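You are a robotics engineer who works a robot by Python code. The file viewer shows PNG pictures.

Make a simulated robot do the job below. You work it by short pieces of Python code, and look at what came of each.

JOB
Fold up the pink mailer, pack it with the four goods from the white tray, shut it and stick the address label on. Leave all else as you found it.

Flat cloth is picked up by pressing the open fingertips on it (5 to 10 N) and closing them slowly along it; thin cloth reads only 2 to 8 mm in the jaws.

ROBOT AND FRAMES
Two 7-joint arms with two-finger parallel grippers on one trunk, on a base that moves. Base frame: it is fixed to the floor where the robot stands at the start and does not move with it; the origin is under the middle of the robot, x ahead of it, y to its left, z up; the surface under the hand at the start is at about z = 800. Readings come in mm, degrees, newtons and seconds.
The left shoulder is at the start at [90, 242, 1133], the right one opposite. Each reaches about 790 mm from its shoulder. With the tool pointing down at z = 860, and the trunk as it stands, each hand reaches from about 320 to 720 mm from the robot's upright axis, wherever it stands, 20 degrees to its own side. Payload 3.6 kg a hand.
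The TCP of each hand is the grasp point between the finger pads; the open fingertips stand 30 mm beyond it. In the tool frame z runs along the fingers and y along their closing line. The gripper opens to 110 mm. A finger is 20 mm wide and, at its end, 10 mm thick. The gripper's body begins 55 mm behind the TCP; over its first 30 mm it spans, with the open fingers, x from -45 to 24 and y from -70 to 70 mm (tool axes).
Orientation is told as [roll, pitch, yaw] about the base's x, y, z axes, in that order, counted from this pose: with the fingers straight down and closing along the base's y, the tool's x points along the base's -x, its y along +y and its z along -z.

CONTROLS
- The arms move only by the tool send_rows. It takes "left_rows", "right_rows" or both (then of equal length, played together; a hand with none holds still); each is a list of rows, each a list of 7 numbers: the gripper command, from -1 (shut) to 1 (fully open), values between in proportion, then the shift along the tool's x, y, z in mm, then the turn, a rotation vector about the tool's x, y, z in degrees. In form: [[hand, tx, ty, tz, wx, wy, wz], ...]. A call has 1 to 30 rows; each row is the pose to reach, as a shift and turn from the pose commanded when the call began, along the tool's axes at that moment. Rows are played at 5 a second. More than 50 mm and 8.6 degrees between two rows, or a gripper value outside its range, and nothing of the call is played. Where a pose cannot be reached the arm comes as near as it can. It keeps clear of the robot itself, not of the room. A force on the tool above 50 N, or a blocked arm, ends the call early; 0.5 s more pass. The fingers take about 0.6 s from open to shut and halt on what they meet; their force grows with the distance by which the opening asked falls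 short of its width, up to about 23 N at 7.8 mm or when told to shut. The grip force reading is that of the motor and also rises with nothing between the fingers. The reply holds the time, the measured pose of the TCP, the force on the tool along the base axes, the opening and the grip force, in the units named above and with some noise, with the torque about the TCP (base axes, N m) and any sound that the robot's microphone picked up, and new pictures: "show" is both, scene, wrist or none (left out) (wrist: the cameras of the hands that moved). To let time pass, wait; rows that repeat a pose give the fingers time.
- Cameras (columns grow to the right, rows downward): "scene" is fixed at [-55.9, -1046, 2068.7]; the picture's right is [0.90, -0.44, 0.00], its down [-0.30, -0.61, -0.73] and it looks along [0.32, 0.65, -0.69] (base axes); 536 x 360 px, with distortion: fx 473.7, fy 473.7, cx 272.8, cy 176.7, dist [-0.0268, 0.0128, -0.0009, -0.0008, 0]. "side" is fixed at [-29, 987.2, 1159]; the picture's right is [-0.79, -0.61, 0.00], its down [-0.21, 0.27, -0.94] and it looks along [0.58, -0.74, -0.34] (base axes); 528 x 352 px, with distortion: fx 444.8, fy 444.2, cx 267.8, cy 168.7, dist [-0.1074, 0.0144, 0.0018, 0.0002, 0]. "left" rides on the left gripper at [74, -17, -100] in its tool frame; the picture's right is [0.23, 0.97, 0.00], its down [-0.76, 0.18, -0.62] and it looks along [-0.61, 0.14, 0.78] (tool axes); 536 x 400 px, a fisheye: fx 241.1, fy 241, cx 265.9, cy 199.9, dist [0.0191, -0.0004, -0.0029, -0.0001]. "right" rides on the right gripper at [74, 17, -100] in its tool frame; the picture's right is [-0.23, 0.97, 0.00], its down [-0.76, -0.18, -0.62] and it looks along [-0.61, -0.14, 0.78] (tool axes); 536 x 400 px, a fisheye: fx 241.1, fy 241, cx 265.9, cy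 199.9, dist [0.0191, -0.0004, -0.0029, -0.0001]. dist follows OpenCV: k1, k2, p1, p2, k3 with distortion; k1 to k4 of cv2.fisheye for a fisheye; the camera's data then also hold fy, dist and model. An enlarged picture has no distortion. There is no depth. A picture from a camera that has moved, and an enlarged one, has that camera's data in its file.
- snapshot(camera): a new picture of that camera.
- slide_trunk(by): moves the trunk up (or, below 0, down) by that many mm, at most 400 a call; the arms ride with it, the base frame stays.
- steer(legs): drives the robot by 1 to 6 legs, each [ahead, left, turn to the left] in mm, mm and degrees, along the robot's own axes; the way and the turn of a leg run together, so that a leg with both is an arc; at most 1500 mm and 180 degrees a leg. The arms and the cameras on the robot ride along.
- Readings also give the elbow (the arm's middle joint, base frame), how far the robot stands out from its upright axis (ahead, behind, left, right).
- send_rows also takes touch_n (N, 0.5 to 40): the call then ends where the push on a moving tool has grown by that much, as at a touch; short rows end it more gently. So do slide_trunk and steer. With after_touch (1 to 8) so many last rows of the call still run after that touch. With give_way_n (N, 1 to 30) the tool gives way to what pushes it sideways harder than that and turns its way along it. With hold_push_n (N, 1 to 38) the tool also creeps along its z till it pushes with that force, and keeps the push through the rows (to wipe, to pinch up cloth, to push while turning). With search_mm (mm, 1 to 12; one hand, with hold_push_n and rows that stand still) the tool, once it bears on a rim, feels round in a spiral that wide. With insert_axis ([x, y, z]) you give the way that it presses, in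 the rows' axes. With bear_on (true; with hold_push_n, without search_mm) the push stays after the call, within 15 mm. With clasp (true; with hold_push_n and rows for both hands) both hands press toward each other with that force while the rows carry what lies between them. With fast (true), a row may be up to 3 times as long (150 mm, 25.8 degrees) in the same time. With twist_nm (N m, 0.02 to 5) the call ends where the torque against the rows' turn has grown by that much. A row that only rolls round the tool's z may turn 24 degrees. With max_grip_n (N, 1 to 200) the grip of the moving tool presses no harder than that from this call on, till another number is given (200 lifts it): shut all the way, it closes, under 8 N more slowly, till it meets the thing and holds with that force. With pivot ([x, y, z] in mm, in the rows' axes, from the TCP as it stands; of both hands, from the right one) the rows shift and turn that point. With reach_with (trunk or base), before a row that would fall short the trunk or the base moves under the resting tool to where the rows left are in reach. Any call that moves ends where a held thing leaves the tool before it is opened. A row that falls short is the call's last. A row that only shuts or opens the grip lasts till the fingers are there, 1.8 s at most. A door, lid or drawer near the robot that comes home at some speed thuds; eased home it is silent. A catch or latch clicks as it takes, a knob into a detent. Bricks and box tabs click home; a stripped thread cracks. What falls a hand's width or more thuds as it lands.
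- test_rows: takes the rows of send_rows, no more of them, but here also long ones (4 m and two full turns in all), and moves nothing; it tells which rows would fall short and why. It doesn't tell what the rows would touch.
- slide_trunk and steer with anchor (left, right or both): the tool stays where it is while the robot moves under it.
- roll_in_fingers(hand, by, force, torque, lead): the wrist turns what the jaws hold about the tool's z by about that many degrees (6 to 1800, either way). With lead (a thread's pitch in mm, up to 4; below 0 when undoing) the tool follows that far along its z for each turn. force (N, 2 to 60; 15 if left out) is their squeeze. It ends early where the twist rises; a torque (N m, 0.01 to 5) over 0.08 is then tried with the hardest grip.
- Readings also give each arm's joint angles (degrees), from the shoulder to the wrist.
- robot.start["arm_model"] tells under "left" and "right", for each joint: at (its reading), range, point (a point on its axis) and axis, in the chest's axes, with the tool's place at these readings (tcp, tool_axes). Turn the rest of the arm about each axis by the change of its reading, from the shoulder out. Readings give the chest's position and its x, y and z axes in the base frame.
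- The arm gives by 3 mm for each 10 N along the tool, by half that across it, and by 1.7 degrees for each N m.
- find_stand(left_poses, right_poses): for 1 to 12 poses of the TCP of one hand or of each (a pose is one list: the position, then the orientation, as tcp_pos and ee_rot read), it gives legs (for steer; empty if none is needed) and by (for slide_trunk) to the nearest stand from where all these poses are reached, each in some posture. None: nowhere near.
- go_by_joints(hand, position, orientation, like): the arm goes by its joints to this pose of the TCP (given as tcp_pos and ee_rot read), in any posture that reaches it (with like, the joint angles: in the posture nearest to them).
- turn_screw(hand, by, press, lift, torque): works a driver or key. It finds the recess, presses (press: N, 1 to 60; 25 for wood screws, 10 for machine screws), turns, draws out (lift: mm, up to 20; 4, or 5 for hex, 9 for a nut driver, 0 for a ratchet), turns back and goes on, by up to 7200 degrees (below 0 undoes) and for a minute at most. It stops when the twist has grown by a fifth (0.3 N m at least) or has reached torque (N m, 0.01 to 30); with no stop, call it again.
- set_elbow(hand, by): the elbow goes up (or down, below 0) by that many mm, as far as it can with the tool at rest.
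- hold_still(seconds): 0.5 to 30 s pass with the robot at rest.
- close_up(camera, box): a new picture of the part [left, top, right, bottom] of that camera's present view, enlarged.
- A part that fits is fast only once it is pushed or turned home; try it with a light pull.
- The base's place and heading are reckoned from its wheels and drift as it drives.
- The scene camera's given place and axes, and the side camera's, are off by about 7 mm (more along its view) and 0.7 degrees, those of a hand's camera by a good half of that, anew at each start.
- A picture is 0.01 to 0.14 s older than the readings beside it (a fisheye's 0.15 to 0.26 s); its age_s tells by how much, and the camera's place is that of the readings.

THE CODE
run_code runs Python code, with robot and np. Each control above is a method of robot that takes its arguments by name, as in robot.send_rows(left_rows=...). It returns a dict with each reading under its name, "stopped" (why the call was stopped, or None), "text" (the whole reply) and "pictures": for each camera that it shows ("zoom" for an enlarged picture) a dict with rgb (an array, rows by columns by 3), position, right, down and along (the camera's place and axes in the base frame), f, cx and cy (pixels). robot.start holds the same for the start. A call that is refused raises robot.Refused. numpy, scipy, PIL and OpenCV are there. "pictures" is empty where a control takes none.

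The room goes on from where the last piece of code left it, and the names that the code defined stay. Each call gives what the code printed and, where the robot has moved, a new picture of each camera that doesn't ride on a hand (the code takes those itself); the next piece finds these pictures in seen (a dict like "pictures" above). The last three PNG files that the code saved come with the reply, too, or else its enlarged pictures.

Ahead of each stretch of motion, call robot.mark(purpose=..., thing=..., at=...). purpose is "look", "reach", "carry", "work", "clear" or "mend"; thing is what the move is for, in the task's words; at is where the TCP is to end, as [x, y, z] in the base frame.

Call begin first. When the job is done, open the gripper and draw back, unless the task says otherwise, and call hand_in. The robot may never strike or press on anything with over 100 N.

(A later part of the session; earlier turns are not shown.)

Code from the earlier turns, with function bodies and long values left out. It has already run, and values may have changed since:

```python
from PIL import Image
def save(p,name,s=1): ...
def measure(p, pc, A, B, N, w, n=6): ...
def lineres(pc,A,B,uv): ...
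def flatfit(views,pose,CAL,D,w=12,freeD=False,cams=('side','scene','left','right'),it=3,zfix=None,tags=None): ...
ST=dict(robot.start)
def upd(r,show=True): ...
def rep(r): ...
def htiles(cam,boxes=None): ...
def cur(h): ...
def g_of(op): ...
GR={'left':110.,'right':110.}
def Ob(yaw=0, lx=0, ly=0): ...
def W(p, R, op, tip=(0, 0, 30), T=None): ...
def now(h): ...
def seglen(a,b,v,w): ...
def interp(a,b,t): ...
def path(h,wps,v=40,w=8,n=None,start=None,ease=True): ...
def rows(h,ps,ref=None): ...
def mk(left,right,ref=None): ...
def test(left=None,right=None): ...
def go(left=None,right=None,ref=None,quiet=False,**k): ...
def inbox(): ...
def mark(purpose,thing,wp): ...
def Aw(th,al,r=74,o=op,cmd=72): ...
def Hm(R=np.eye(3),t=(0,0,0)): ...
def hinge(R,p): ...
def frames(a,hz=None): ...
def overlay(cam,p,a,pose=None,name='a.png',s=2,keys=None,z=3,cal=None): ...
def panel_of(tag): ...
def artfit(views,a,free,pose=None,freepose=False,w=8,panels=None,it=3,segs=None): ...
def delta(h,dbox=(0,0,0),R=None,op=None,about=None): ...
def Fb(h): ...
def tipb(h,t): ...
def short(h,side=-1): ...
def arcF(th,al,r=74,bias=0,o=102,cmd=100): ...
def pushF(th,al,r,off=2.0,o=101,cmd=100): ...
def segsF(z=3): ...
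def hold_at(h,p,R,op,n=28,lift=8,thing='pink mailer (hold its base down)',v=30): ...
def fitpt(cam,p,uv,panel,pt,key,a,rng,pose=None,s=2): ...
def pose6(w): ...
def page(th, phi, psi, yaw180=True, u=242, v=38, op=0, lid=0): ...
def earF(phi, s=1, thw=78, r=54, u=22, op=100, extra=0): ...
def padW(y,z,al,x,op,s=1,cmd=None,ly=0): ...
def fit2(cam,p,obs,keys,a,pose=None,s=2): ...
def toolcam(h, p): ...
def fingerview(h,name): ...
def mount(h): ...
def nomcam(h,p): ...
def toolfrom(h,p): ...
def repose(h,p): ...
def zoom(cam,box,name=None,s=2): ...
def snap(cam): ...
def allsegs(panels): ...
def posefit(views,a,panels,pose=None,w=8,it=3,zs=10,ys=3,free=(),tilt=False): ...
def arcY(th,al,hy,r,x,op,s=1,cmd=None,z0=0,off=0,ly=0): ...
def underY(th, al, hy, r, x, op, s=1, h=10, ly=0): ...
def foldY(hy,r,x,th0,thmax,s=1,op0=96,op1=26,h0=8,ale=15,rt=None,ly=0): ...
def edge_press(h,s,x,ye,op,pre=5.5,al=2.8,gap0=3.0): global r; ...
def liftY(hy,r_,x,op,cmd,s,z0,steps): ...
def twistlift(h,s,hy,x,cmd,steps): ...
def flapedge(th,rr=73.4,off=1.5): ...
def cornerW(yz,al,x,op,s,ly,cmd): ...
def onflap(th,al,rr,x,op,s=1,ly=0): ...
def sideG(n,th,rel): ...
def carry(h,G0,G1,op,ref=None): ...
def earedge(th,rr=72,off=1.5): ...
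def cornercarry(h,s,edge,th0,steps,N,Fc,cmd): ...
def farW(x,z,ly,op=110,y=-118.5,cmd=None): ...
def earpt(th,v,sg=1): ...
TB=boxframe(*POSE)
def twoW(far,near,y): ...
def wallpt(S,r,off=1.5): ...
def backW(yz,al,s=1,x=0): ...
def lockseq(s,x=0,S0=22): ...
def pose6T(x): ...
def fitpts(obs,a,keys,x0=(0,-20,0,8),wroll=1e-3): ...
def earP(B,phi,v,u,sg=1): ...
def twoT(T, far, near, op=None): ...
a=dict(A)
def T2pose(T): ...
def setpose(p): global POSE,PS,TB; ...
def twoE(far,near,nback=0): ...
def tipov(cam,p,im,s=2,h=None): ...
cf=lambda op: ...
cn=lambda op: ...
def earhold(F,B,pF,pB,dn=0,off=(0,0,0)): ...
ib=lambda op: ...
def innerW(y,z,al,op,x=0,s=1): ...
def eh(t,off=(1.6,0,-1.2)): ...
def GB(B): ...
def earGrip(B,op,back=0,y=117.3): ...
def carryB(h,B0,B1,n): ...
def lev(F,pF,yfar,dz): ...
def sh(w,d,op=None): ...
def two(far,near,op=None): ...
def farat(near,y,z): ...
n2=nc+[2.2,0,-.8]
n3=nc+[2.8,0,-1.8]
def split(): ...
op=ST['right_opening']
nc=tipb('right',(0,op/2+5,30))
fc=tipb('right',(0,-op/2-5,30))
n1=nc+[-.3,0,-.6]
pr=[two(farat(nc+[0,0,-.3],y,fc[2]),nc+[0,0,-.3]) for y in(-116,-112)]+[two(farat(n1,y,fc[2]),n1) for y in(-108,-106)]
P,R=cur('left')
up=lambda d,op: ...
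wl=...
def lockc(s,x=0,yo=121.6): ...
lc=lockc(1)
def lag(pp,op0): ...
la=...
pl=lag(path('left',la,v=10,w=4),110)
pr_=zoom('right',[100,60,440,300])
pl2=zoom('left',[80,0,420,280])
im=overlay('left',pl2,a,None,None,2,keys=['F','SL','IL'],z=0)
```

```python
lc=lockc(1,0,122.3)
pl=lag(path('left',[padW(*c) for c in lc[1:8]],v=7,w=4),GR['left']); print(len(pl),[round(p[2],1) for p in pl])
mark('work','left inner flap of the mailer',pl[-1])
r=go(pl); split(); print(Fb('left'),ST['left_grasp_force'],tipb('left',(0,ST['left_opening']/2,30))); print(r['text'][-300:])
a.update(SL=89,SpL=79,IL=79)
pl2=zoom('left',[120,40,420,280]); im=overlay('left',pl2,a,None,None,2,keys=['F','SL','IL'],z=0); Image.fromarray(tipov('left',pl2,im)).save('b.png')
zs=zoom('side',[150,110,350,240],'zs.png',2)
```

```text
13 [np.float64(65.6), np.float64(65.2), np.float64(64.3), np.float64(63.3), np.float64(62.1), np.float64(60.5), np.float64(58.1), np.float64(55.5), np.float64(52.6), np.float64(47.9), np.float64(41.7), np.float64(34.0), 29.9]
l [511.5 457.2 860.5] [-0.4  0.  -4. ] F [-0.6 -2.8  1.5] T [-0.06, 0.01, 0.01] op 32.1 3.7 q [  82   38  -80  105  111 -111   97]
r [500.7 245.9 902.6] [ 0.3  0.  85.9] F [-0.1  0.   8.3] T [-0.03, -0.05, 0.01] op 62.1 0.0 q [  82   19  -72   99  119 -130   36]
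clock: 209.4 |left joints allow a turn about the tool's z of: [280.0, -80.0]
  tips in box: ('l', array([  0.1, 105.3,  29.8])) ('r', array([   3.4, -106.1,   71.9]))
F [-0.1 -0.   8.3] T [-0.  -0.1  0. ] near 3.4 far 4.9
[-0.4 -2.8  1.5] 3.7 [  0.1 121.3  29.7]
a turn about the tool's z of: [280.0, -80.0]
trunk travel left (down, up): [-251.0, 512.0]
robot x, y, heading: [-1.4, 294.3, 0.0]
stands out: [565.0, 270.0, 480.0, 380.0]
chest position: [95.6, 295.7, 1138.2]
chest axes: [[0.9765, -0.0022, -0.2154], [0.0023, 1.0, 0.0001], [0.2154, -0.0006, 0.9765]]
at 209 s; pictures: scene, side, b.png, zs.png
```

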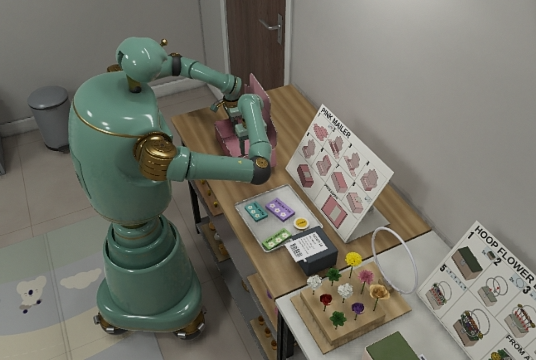

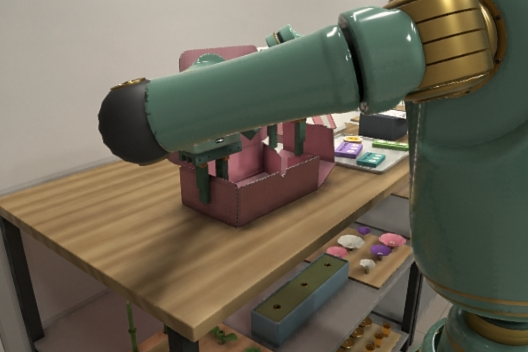

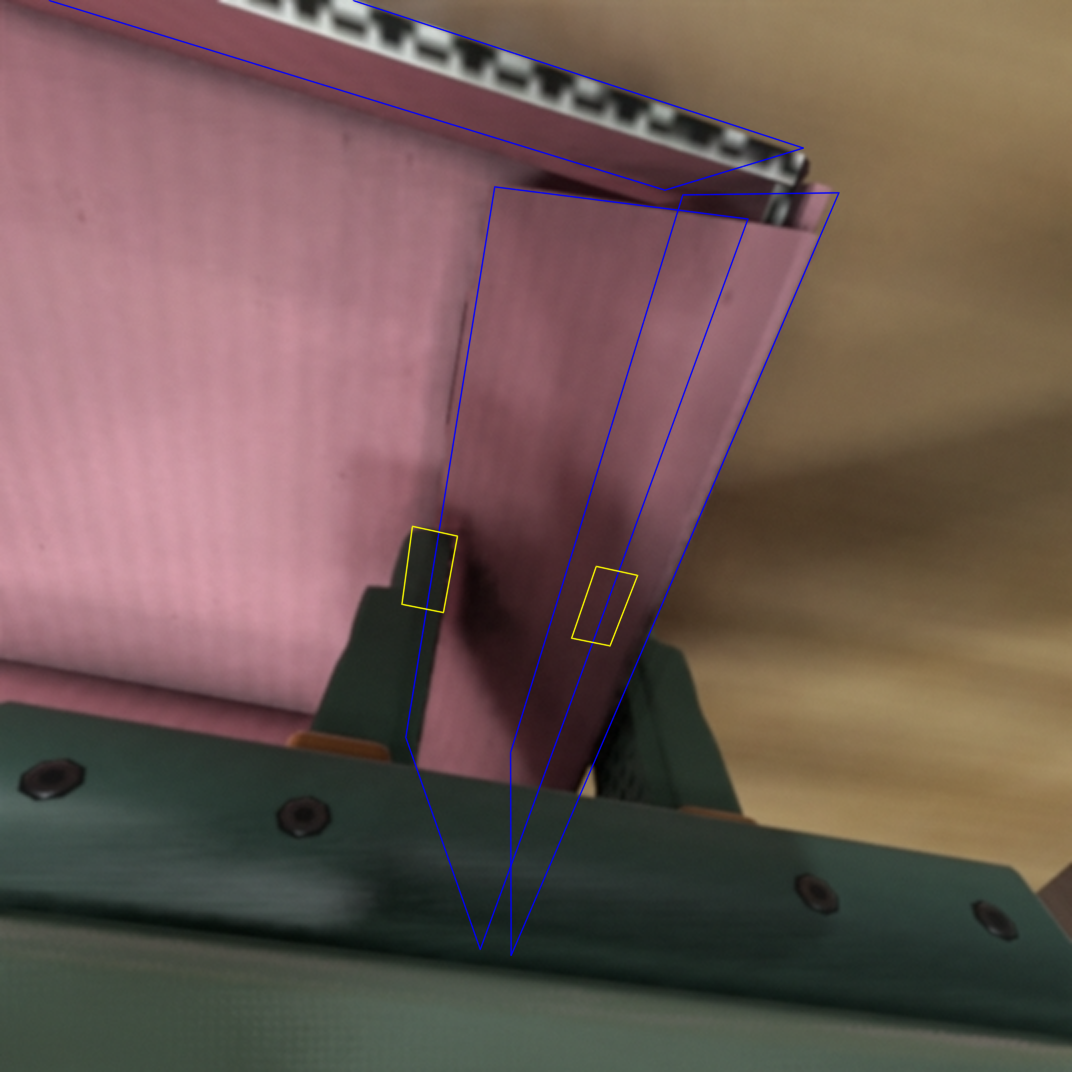

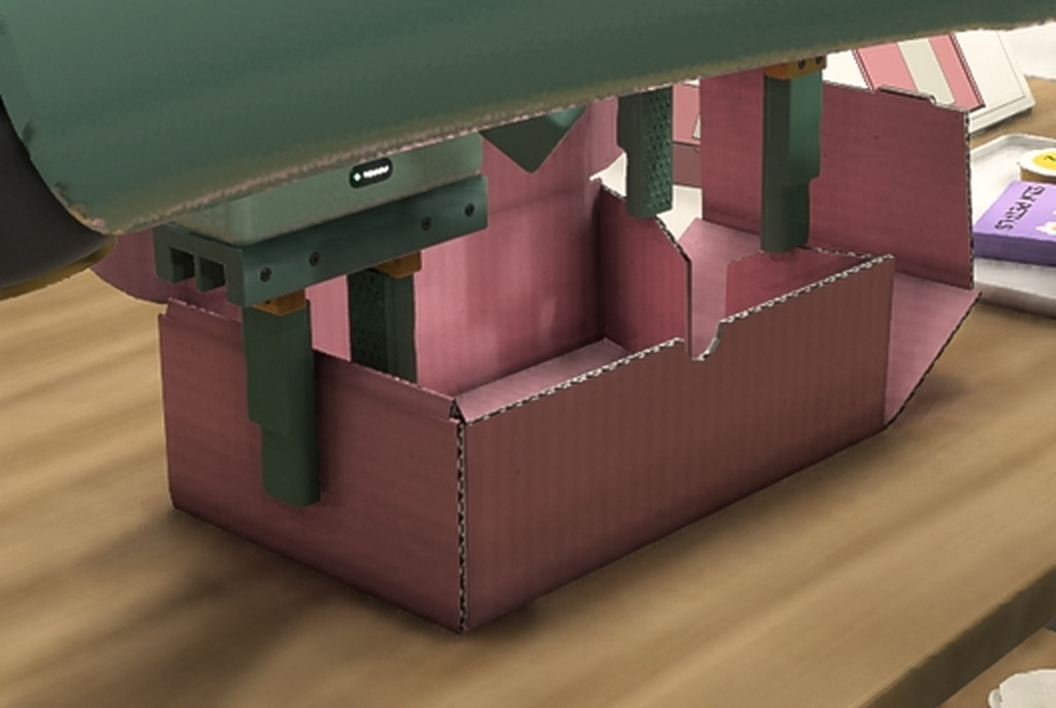

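```python
def sound(r): return [(k,v) for k,v in r.items() if k not in('pictures','text') and ('sound' in k.lower() or 'hear' in k.lower() or 'click' in str(v).lower() or 'click' in k.lower())]
pl=[W((0,y,z),Ob(),o) for y,z,o in[(108,26,29.9),(110.5,23.5,25),(113,22,20),(115,21,15),(116,21,10),(116.3,21,5),(116.3,21,0),(116.3,21,0)]]
mark('work','left inner flap of the mailer',pl[-1])
r=go(pl); split(); print(Fb('left'),ST['left_grasp_force'],tipb('left',(0,ST['left_opening']/2,30))); print(sound(r))
a.update(SL=90,SpL=90,IL=90)
pl2=zoom('left',[160,40,400,260]); im=overlay('left',pl2,a,None,None,2,keys=['F','SL','IL'],z=0); Image.fromarray(tipov('left',pl2,im)).save('b.png')
zs=zoom('side',[150,110,350,240],'zs.png',2)
```

```text
l [512.4 468.8 848.8] [ 0.  -0.3 -3.7] F [ 1.4 -2.1  1.6] T [0.01, -0.1, -0.01] op 8.7 19.5 q [  81   40  -79  105  109 -110   96]
r [500.7 245.8 902.6] [ 0.3  0.  85.9] F [-0.7  1.1  9.4] T [-0.05, -0.04, 0.04] op 61.8 0.1 q [  82   19  -72   99  119 -130   36]
clock: 211.3 |left joints allow a turn about the tool's z of: [280.0, -80.0]
  tips in box: ('l', array([  0.3, 117.1,  18.1])) ('r', array([   3.4, -106.2,   71.9]))
F [-0.8  1.1  9.4] T [-0. -0.  0.] near 3.7 far 5.7
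[ 1.5 -2.   1.6] 19.5 [  0.3 121.5  18.1]
[]
at 212 s; pictures: scene, side, b.png, zs.png
```

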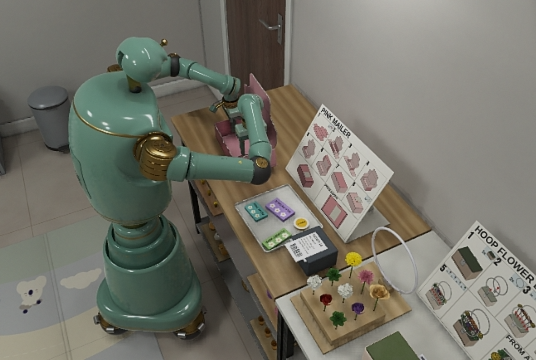

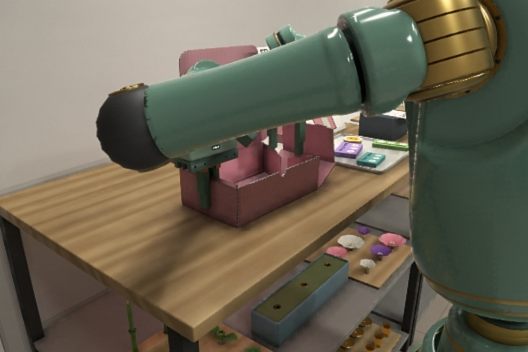

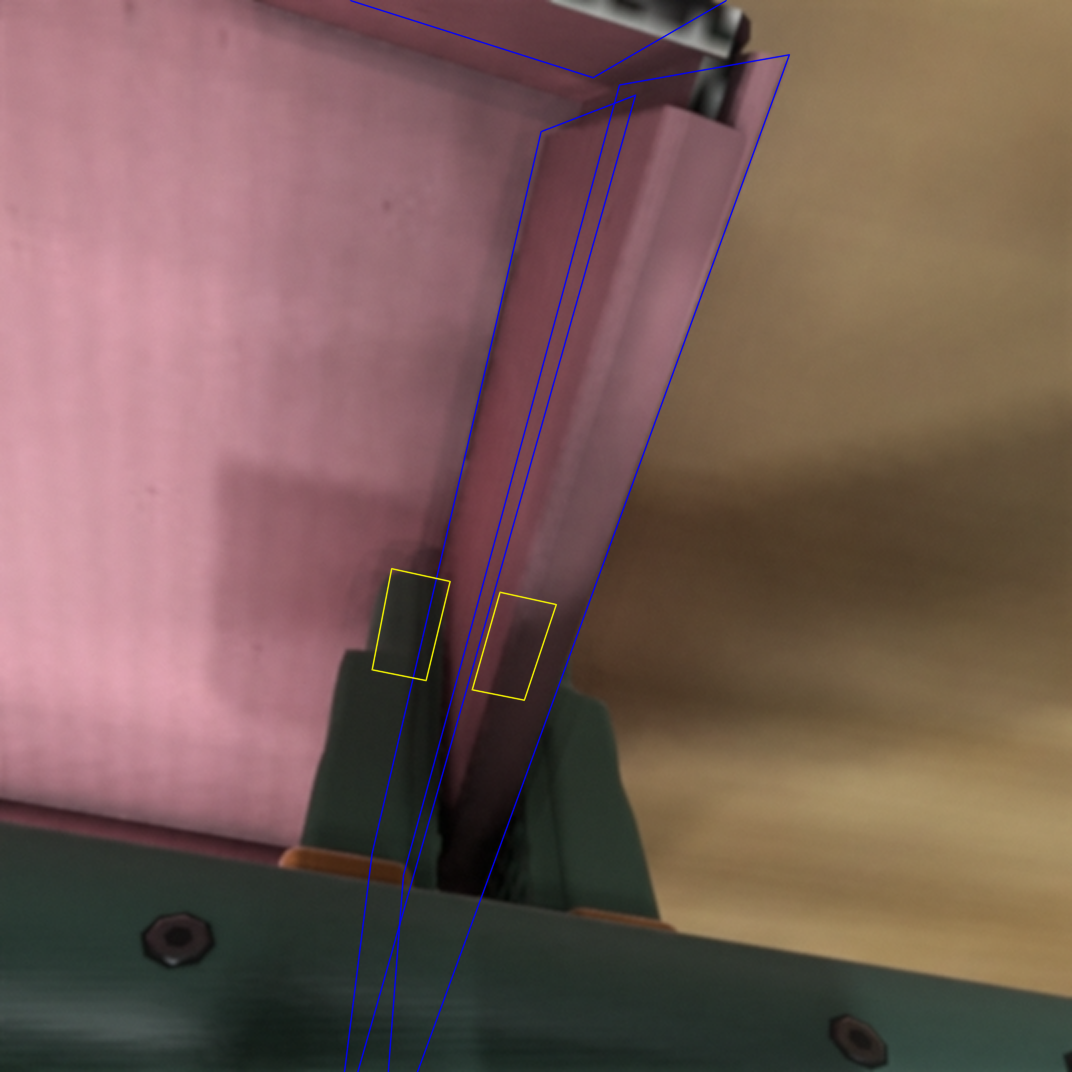

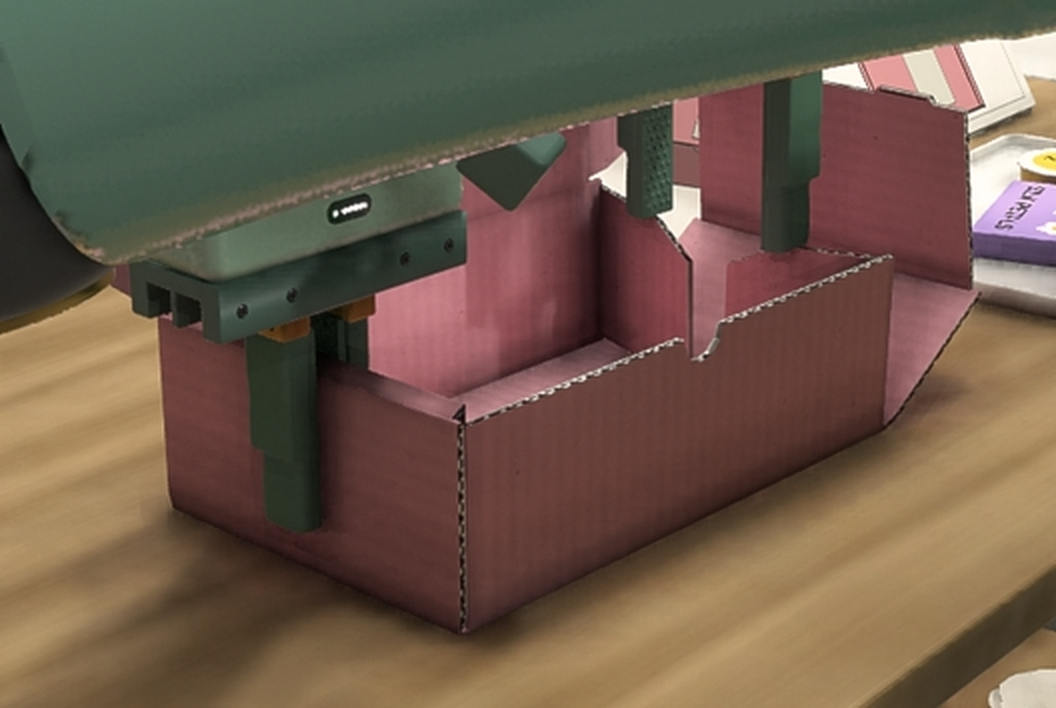

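```python
print(r['text'])
z1=zoom('side',[215,170,265,205],'z1.png',2)
z2=zoom('left',[240,50,340,150],'z2.png',2)
p=snap('right'); save(p,'r0.png',2)
```

```text
clock: 211.3
left_tcp_pos: [512.4, 468.8, 848.8]
left_ee_rot: [0.0, -0.3, -3.7]
left_ft_force: [1.4, -2.1, 1.6]
left_mean force: [1.18, -2.73, 1.83]
left_ft_torque: [0.01, -0.1, -0.01]
left_opening: 8.7
left_grasp_force: 19.5
left_joint angles: [80.9, 39.8, -79.4, 104.9, 108.8, -110.5, 95.5]
left_elbow: [335.8, 714.7, 1048.5]
right_tcp_pos: [500.7, 245.8, 902.6]
right_ee_rot: [0.3, 0.0, 85.9]
right_ft_force: [-0.7, 1.1, 9.4]
right_mean force: [-1.68, -0.09, 9.04]
right_ft_torque: [-0.05, -0.04, 0.04]
right_opening: 61.8
right_grasp_force: 0.1
right_joint angles: [81.6, 18.6, -71.9, 99.2, 119.3, -130.4, 36.5]
right_elbow: [379.7, -21.0, 1039.3]
left joints allow a turn about the tool's z of: [280.0, -80.0]
trunk travel left (down, up): [-251.0, 512.0]
robot x, y, heading: [-1.4, 294.3, 0.0]
stands out: [564.0, 270.0, 487.0, 380.0]
chest position: [95.7, 295.7, 1138.2]
chest axes: [[0.9765, -0.0023, -0.2156], [0.0024, 1.0, 0.0002], [0.2156, -0.0007, 0.9765]]
at 212 s; pictures: z1.png, z2.png, r0.png
```

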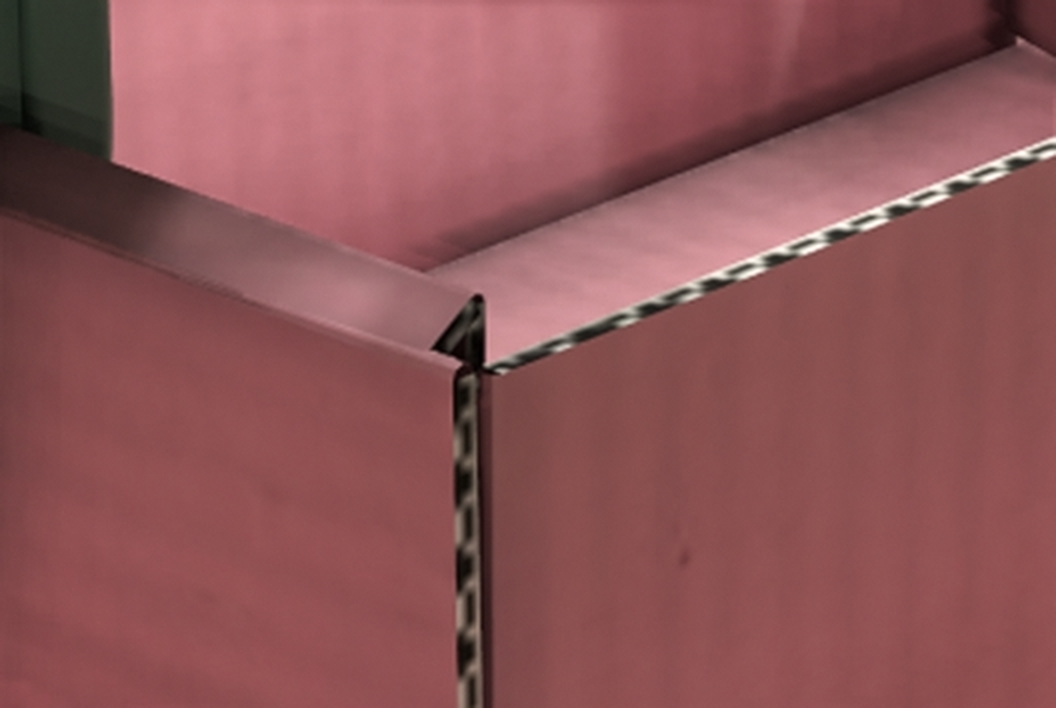

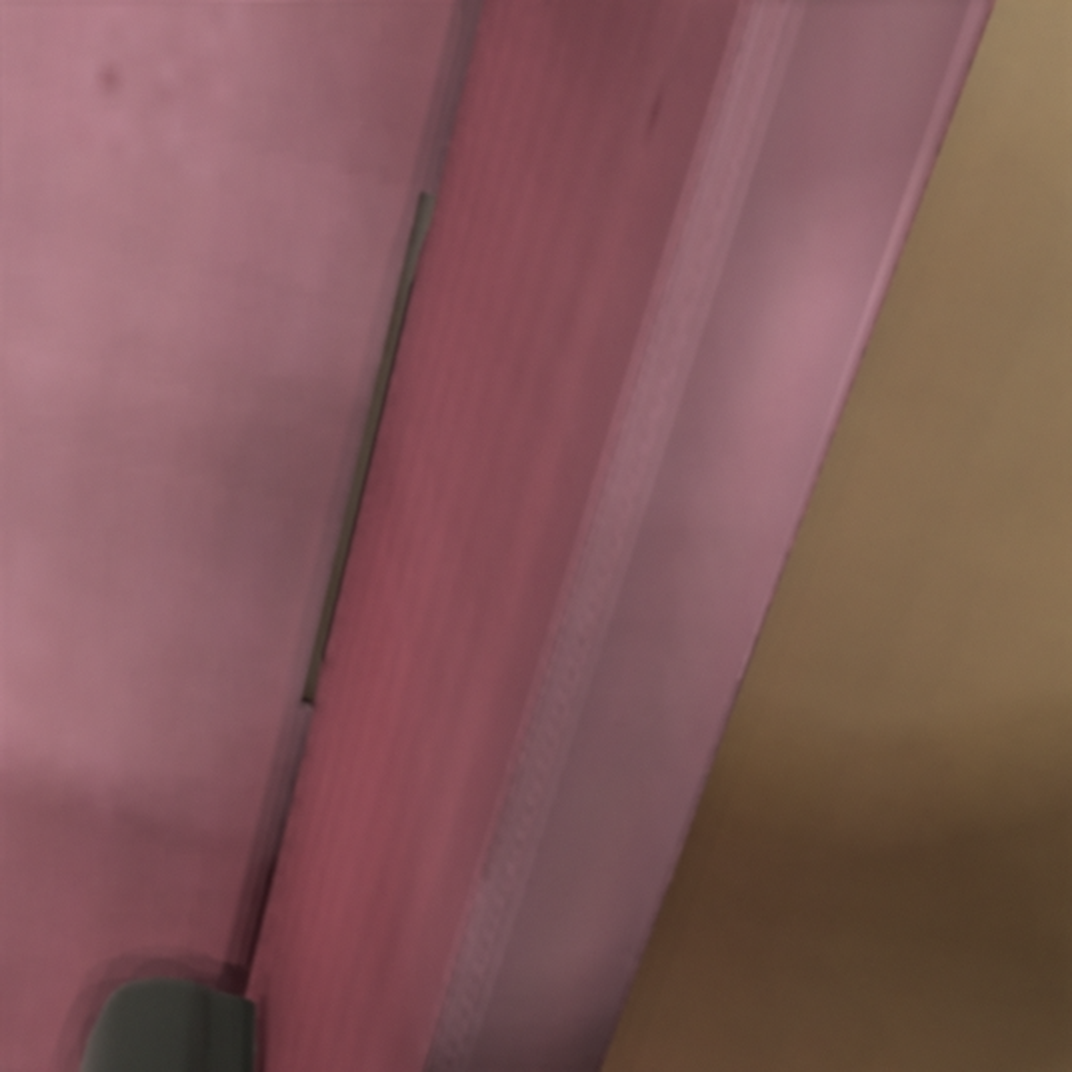

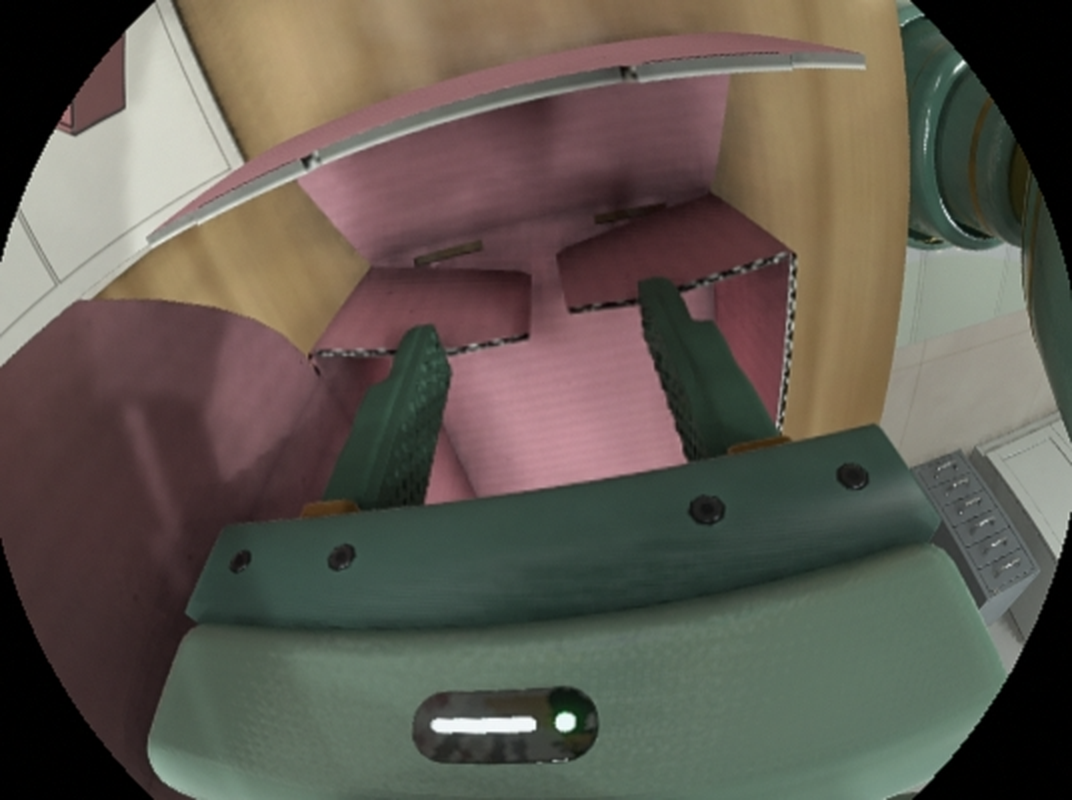

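```python
pl=[delta('left',(0,0,-d)) for d in(2,5,8,10.5,10.5)]
mark('work','tabs of the left inner flap',pl[-1])
r=go(pl); split(); print(Fb('left'),ST['left_grasp_force'],tipb('left',(0,ST['left_opening']/2,30))); print(sound(r))
z1=zoom('side',[215,170,265,205],'z1.png',2)
z2=zoom('left',[240,50,340,150],'z2.png',2)
```

```text
l [513.4 469.  846.2] [ 0.1 -0.5 -4. ] F [-1.8  1.1 22.1] T [0.25, 0.01, -0.01] op 9.0 20.6 q [  80   40  -79  104  108 -110   95]
r [500.6 245.7 902.6] [ 0.2  0.1 85.9] F [1.  0.1 7.8] T [-0.05, -0.05, 0.01] op 61.7 0.0 q [  82   19  -72   99  119 -130   36]
clock: 212.8 |left joints allow a turn about the tool's z of: [270.0, -80.0]
  tips in box: ('l', array([  1.4, 117.4,  15.5])) ('r', array([   3.3, -106.3,   71.9]))
F [1.  0.2 7.8] T [-0.  -0.1  0. ] near 3.6 far 4.2
[-1.9  1.  22.1] 20.6 [  1.4 121.9  15.5]
[]
at 213 s; pictures: scene, side, z1.png, z2.png
```

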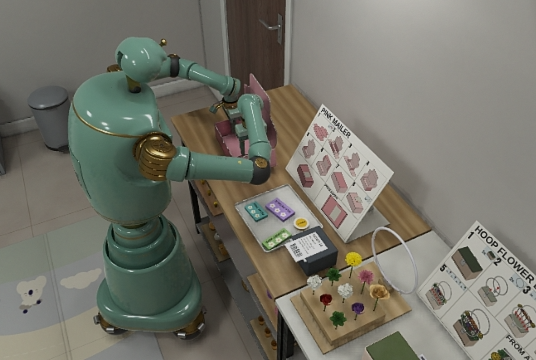

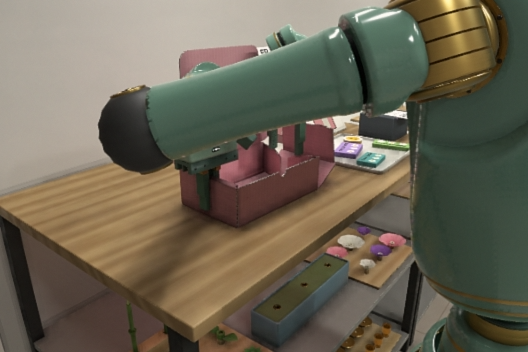

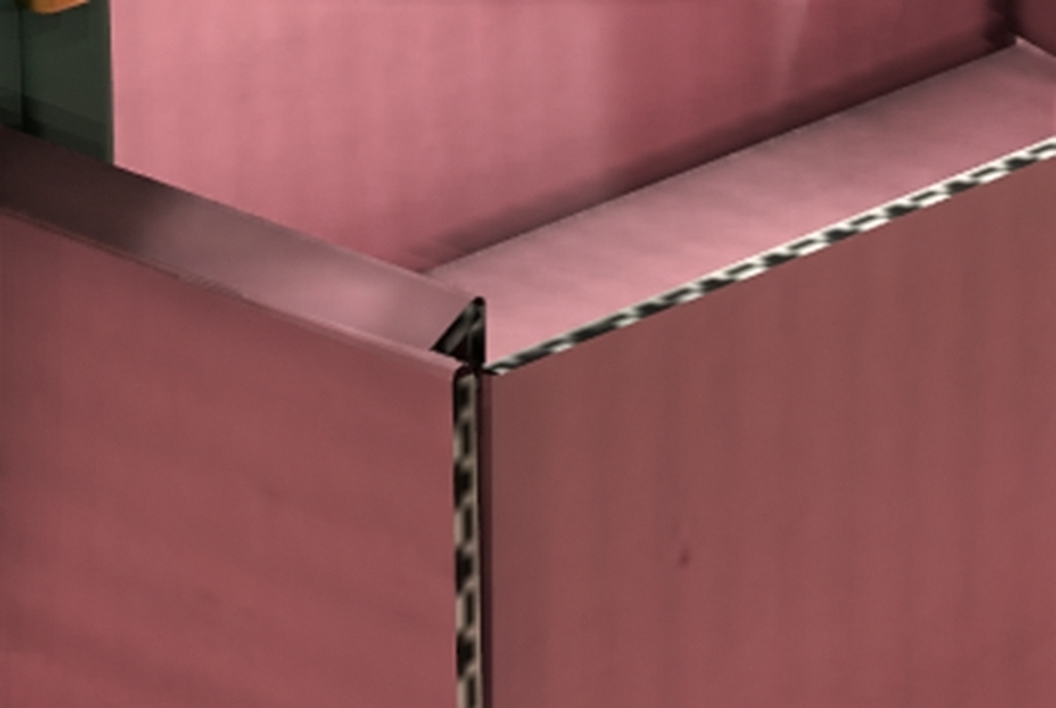

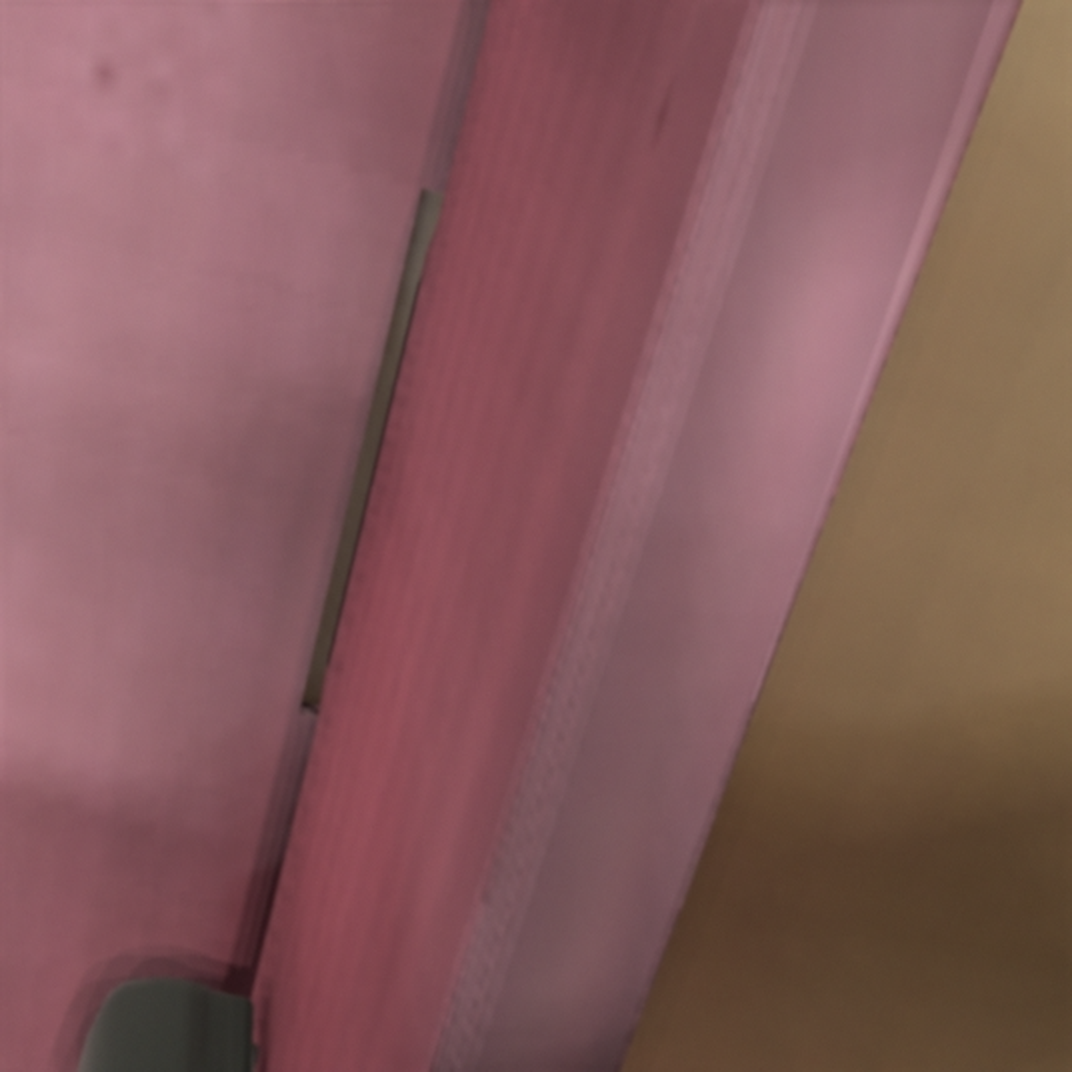

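```python
Pc=np.array([511.9,469.6,838.0]); refL=(Pc,cur('left')[1])
yy=116.8
pl=[W((1,yy,15.5),Ob(),0),W((1,yy,17),Ob(),10)]+path('left',[W((1,yy,21),Ob(0,0,-20),10),W((1,yy,21),Ob(0,0,-29),10)],start=W((1,yy,17),Ob(),10),w=6)+[W((1,yy,z),Ob(0,0,-29),10) for z in(17,14,11,11)]
print(robot.test_rows(**mk(pl,None,{'left':refL}))['text'])
mark('work','tabs of the left inner flap',pl[-1])
r=go(pl,ref={'left':refL}); refL=pl[-1]; split(); print(Fb('left'),ST['left_grasp_force']); print(sound(r))
z1=zoom('side',[195,140,275,210],'z1.png',2)
z2=zoom('left',[180,60,380,260],'z2.png',2)
```

```text
every row is in reach
l [500.4 470.3 843. ] [  0.2 -28.7  -3.9] F [-1.3  2.1  8.5] T [-0.03, 0.22, -0.1] op 10.8 1.7 q [  69   48  -78  126   68 -101  104]
r [501.1 246.6 902.6] [ 0.1  0.1 86. ] F [2.5 0.9 7.9] T [-0.03, -0.09, 0.05] op 62.2 0.1 q [  82   18  -72   99  119 -130   36]
clock: 215.8 |left joints allow a turn about the tool's z of: [300.0, -120.0]
  tips in box: ('l', array([  2.5, 117.9,  16. ])) ('r', array([   3.8, -105.4,   71.9]))
F [2.4 1.1 7.9] T [-0.  -0.1  0.1] near 3.7 far 4.2
[-1.4  2.   8.5] 1.7
[]
at 216 s; pictures: scene, side, z1.png, z2.png
```

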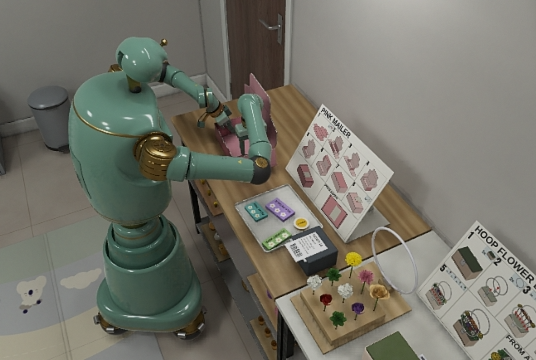

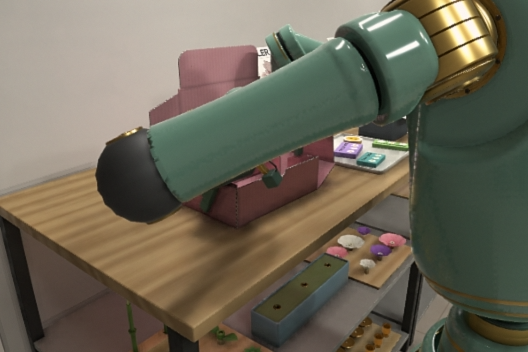

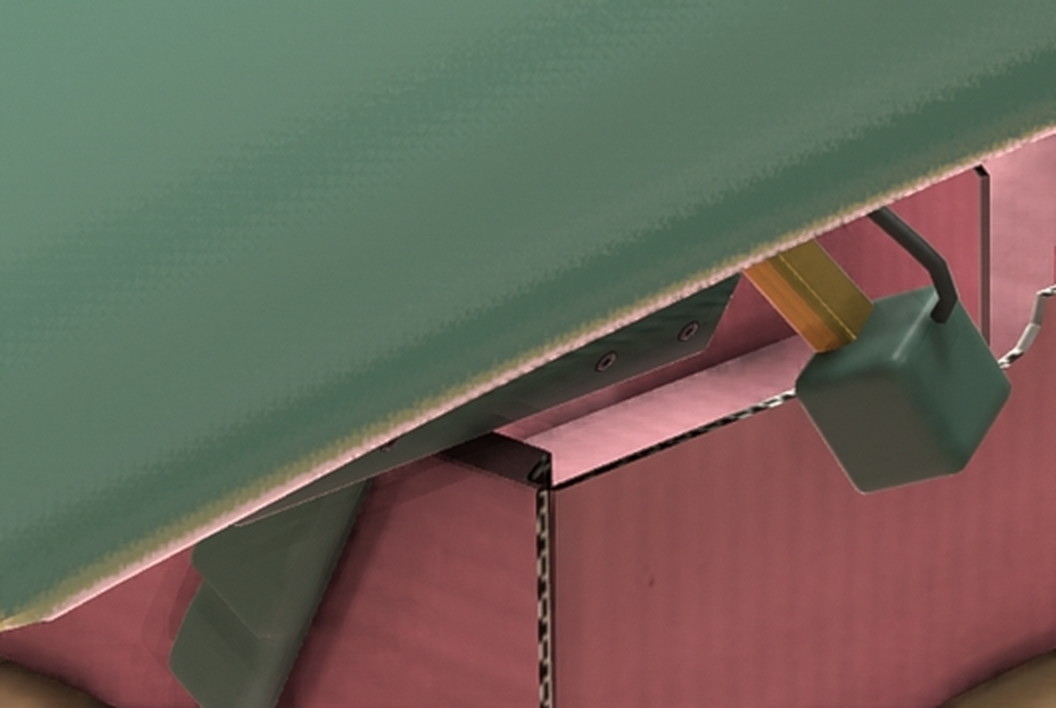

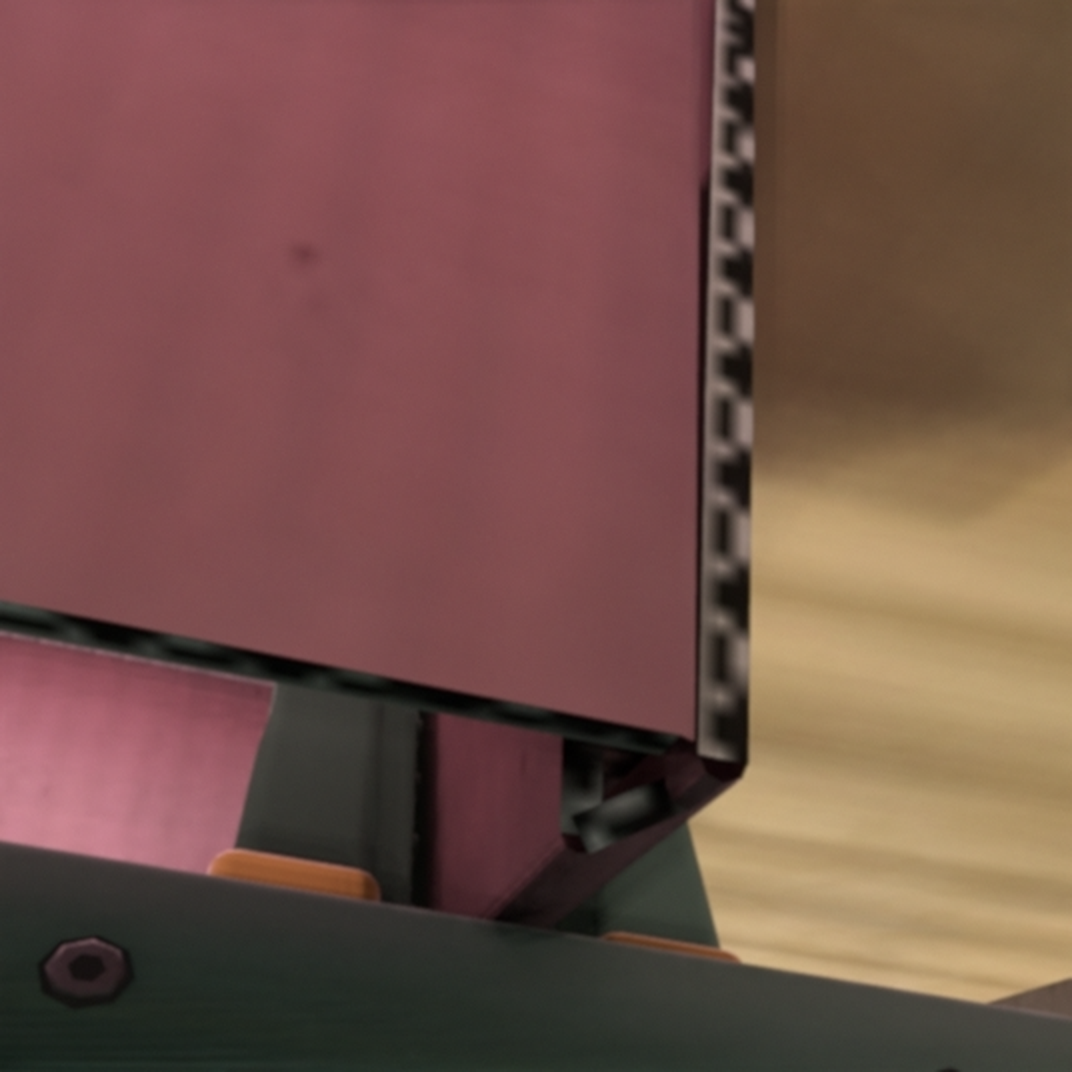

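```python
pl=[W((1,yy,z),Ob(0,0,-29),8.6) for z in(11,10,7.5,5,3,3)]
r=go(pl,ref={'left':refL}); refL=pl[-1]; split(); print(Fb('left'),ST['left_grasp_force']); print(sound(r))
z2=zoom('left',[180,60,380,260],'z2.png',2)
```

```text
l [500.3 470.4 843.3] [  0.  -28.3  -3.9] F [ 0.1 -1.2  1.3] T [-0.04, 0.16, -0.06] op 10.8 7.0 q [  69   48  -77  126   69 -101  104]
r [499.5 245.3 902.5] [ 0.   0.1 86.1] F [0.4 0.  4.6] T [-0.01, -0.12, 0.01] op 62.2 0.0 q [  82   19  -72   99  119 -130   37]
clock: 217.3 |left joints allow a turn about the tool's z of: [300.0, -120.0] |stopped in row 4 (left hand): the held thing left the tool; the commanded pose is now the measured one
  tips in box: ('l', array([  2.2, 117.9,  16.2])) ('r', array([   2.4, -106.8,   71.8]))
F [0.4 0.  4.6] T [-0.  -0.1  0. ] near 0.8 far 3.8
[ 0.2 -1.2  1.3] 7.0
[]
at 217 s; pictures: scene, side, z2.png
```

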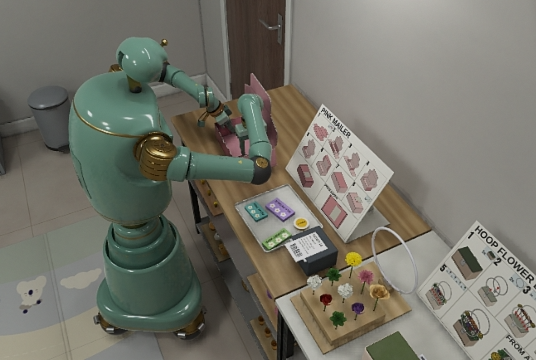

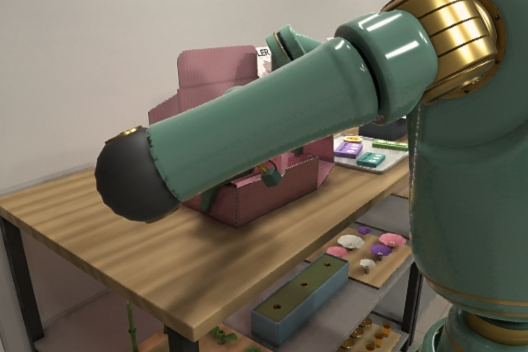

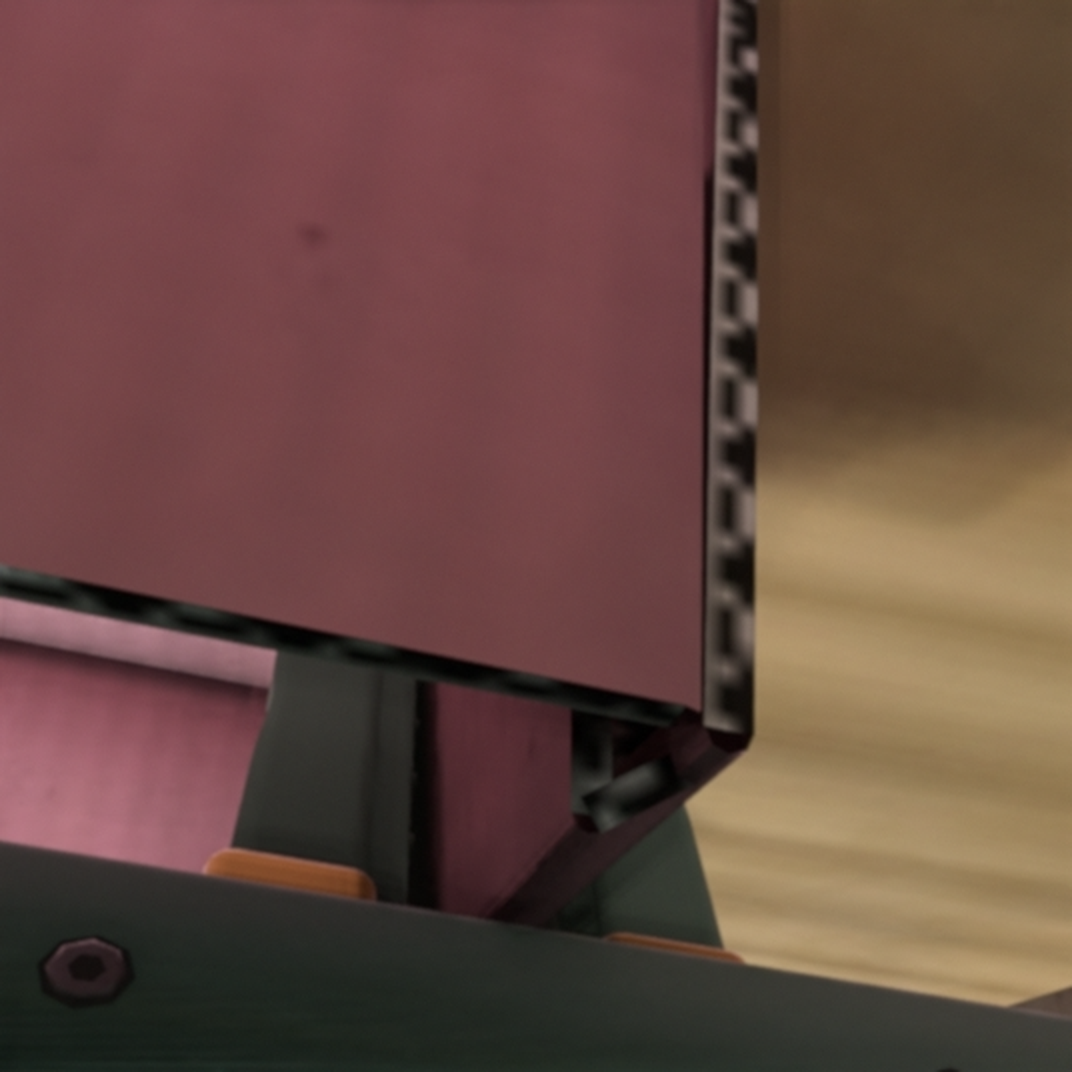

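```python
pl=[delta('left',(0,0,z),op=4) for z in(.5,.5,.5,-2,-5,-8,-10,-10)]
r=go(pl); split(); print(Fb('left'),ST['left_grasp_force']); print(sound(r))
z2=zoom('left',[180,60,380,260],'z2.png',2)
```

```text
l [500.2 471.2 843.9] [  0.1 -28.7  -4. ] F [-1.1  1.2 24.2] T [0.14, 0.19, 0.08] op 9.2 15.3 q [  68   48  -77  126   68 -100  103]
r [500.3 246.  903. ] [-0.1  0.2 85.8] F [ 3.1 -0.4  3.5] T [0.01, -0.1, 0.04] op 62.5 0.1 q [  82   19  -72   99  119 -130   37]
clock: 219.8 |left joints allow a turn about the tool's z of: [300.0, -120.0]
  tips in box: ('l', array([  2.2, 118.7,  16.9])) ('r', array([   3.2, -106.1,   72.3]))
F [ 3.1 -0.2  3.5] T [ 0.  -0.1  0. ] near 1.7 far 1.8
[-1.2  1.1 24.2] 15.3
[]
at 220 s; pictures: scene, side, z2.png
```

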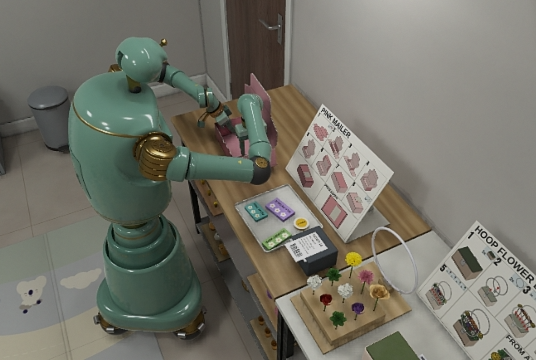

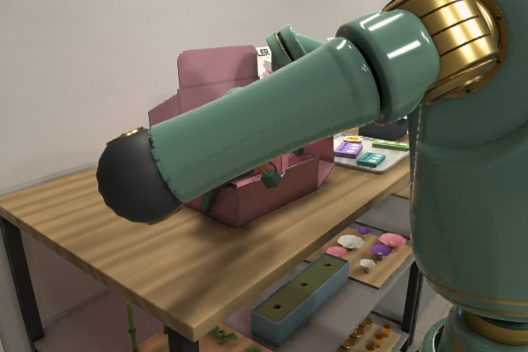

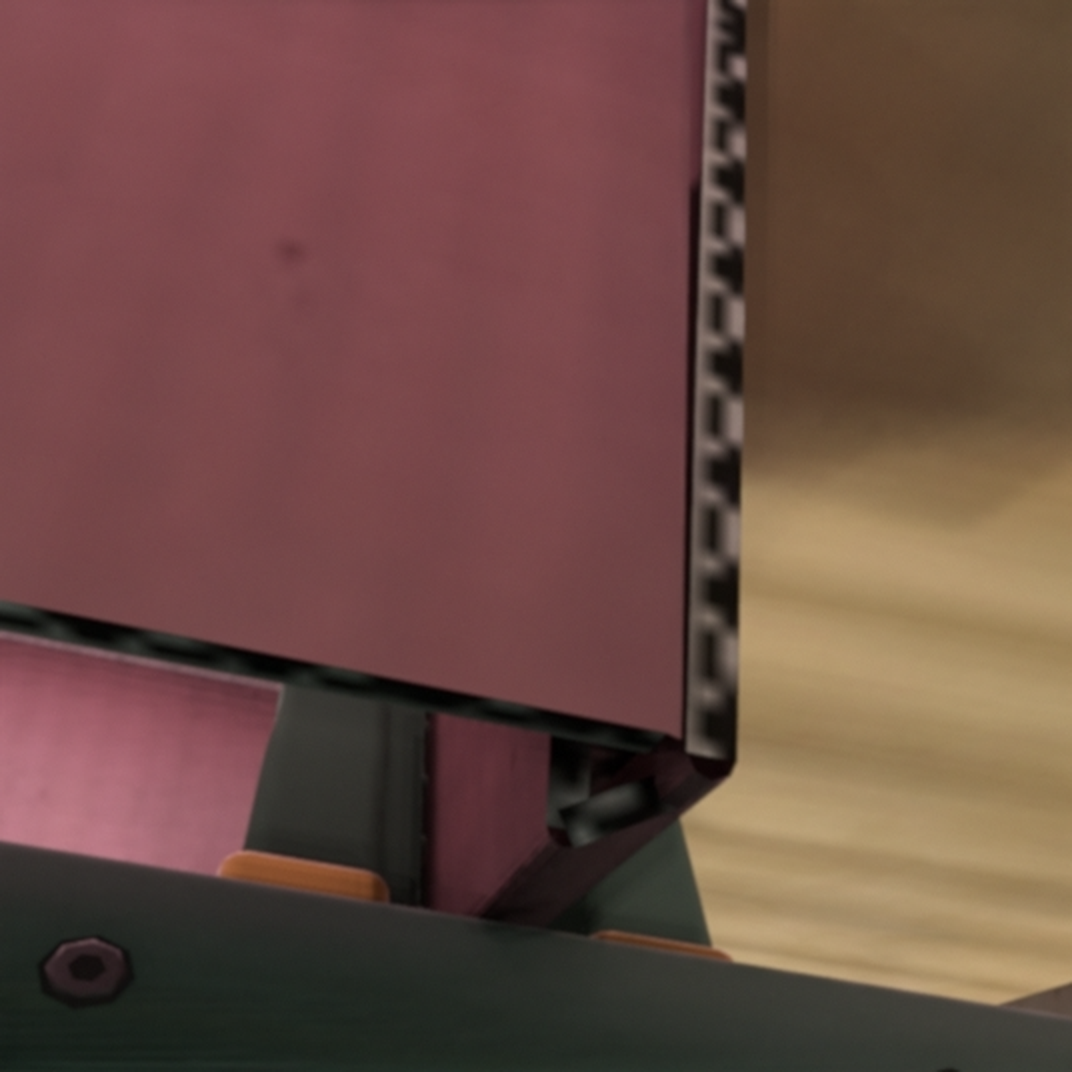

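```python
pl=[delta('left',(0,0,z),op=7.2) for z in(0,0,-2,-4,-6,-6,-6)]
r=go(pl); split(); print(Fb('left'),ST['left_grasp_force']); print(sound(r))
z2=zoom('left',[180,60,380,260],'z2.png',2)
```

```text
l [501.7 471.4 840.8] [  0.2 -28.3  -4.1] F [ 0.5  1.  33.1] T [0.06, 0.71, 0.1] op 9.3 15.5 q [  68   48  -77  125   68 -100  102]
r [499.8 245.7 903. ] [-0.1  0.1 85.8] F [ 1.9 -0.6  4.9] T [-0.04, -0.08, -0.01] op 62.3 0.3 q [  82   19  -72   99  119 -130   37]
clock: 222.2 |left joints allow a turn about the tool's z of: [300.0, -120.0]
  tips in box: ('l', array([  3.5, 119. ,  13.7])) ('r', array([   2.7, -106.4,   72.3]))
F [ 1.9 -0.5  4.9] T [-0.  -0.1 -0. ] near 2.1 far 2.8
[ 0.4  1.  33.1] 15.5
[]
at 222 s; pictures: scene, side, z2.png
```

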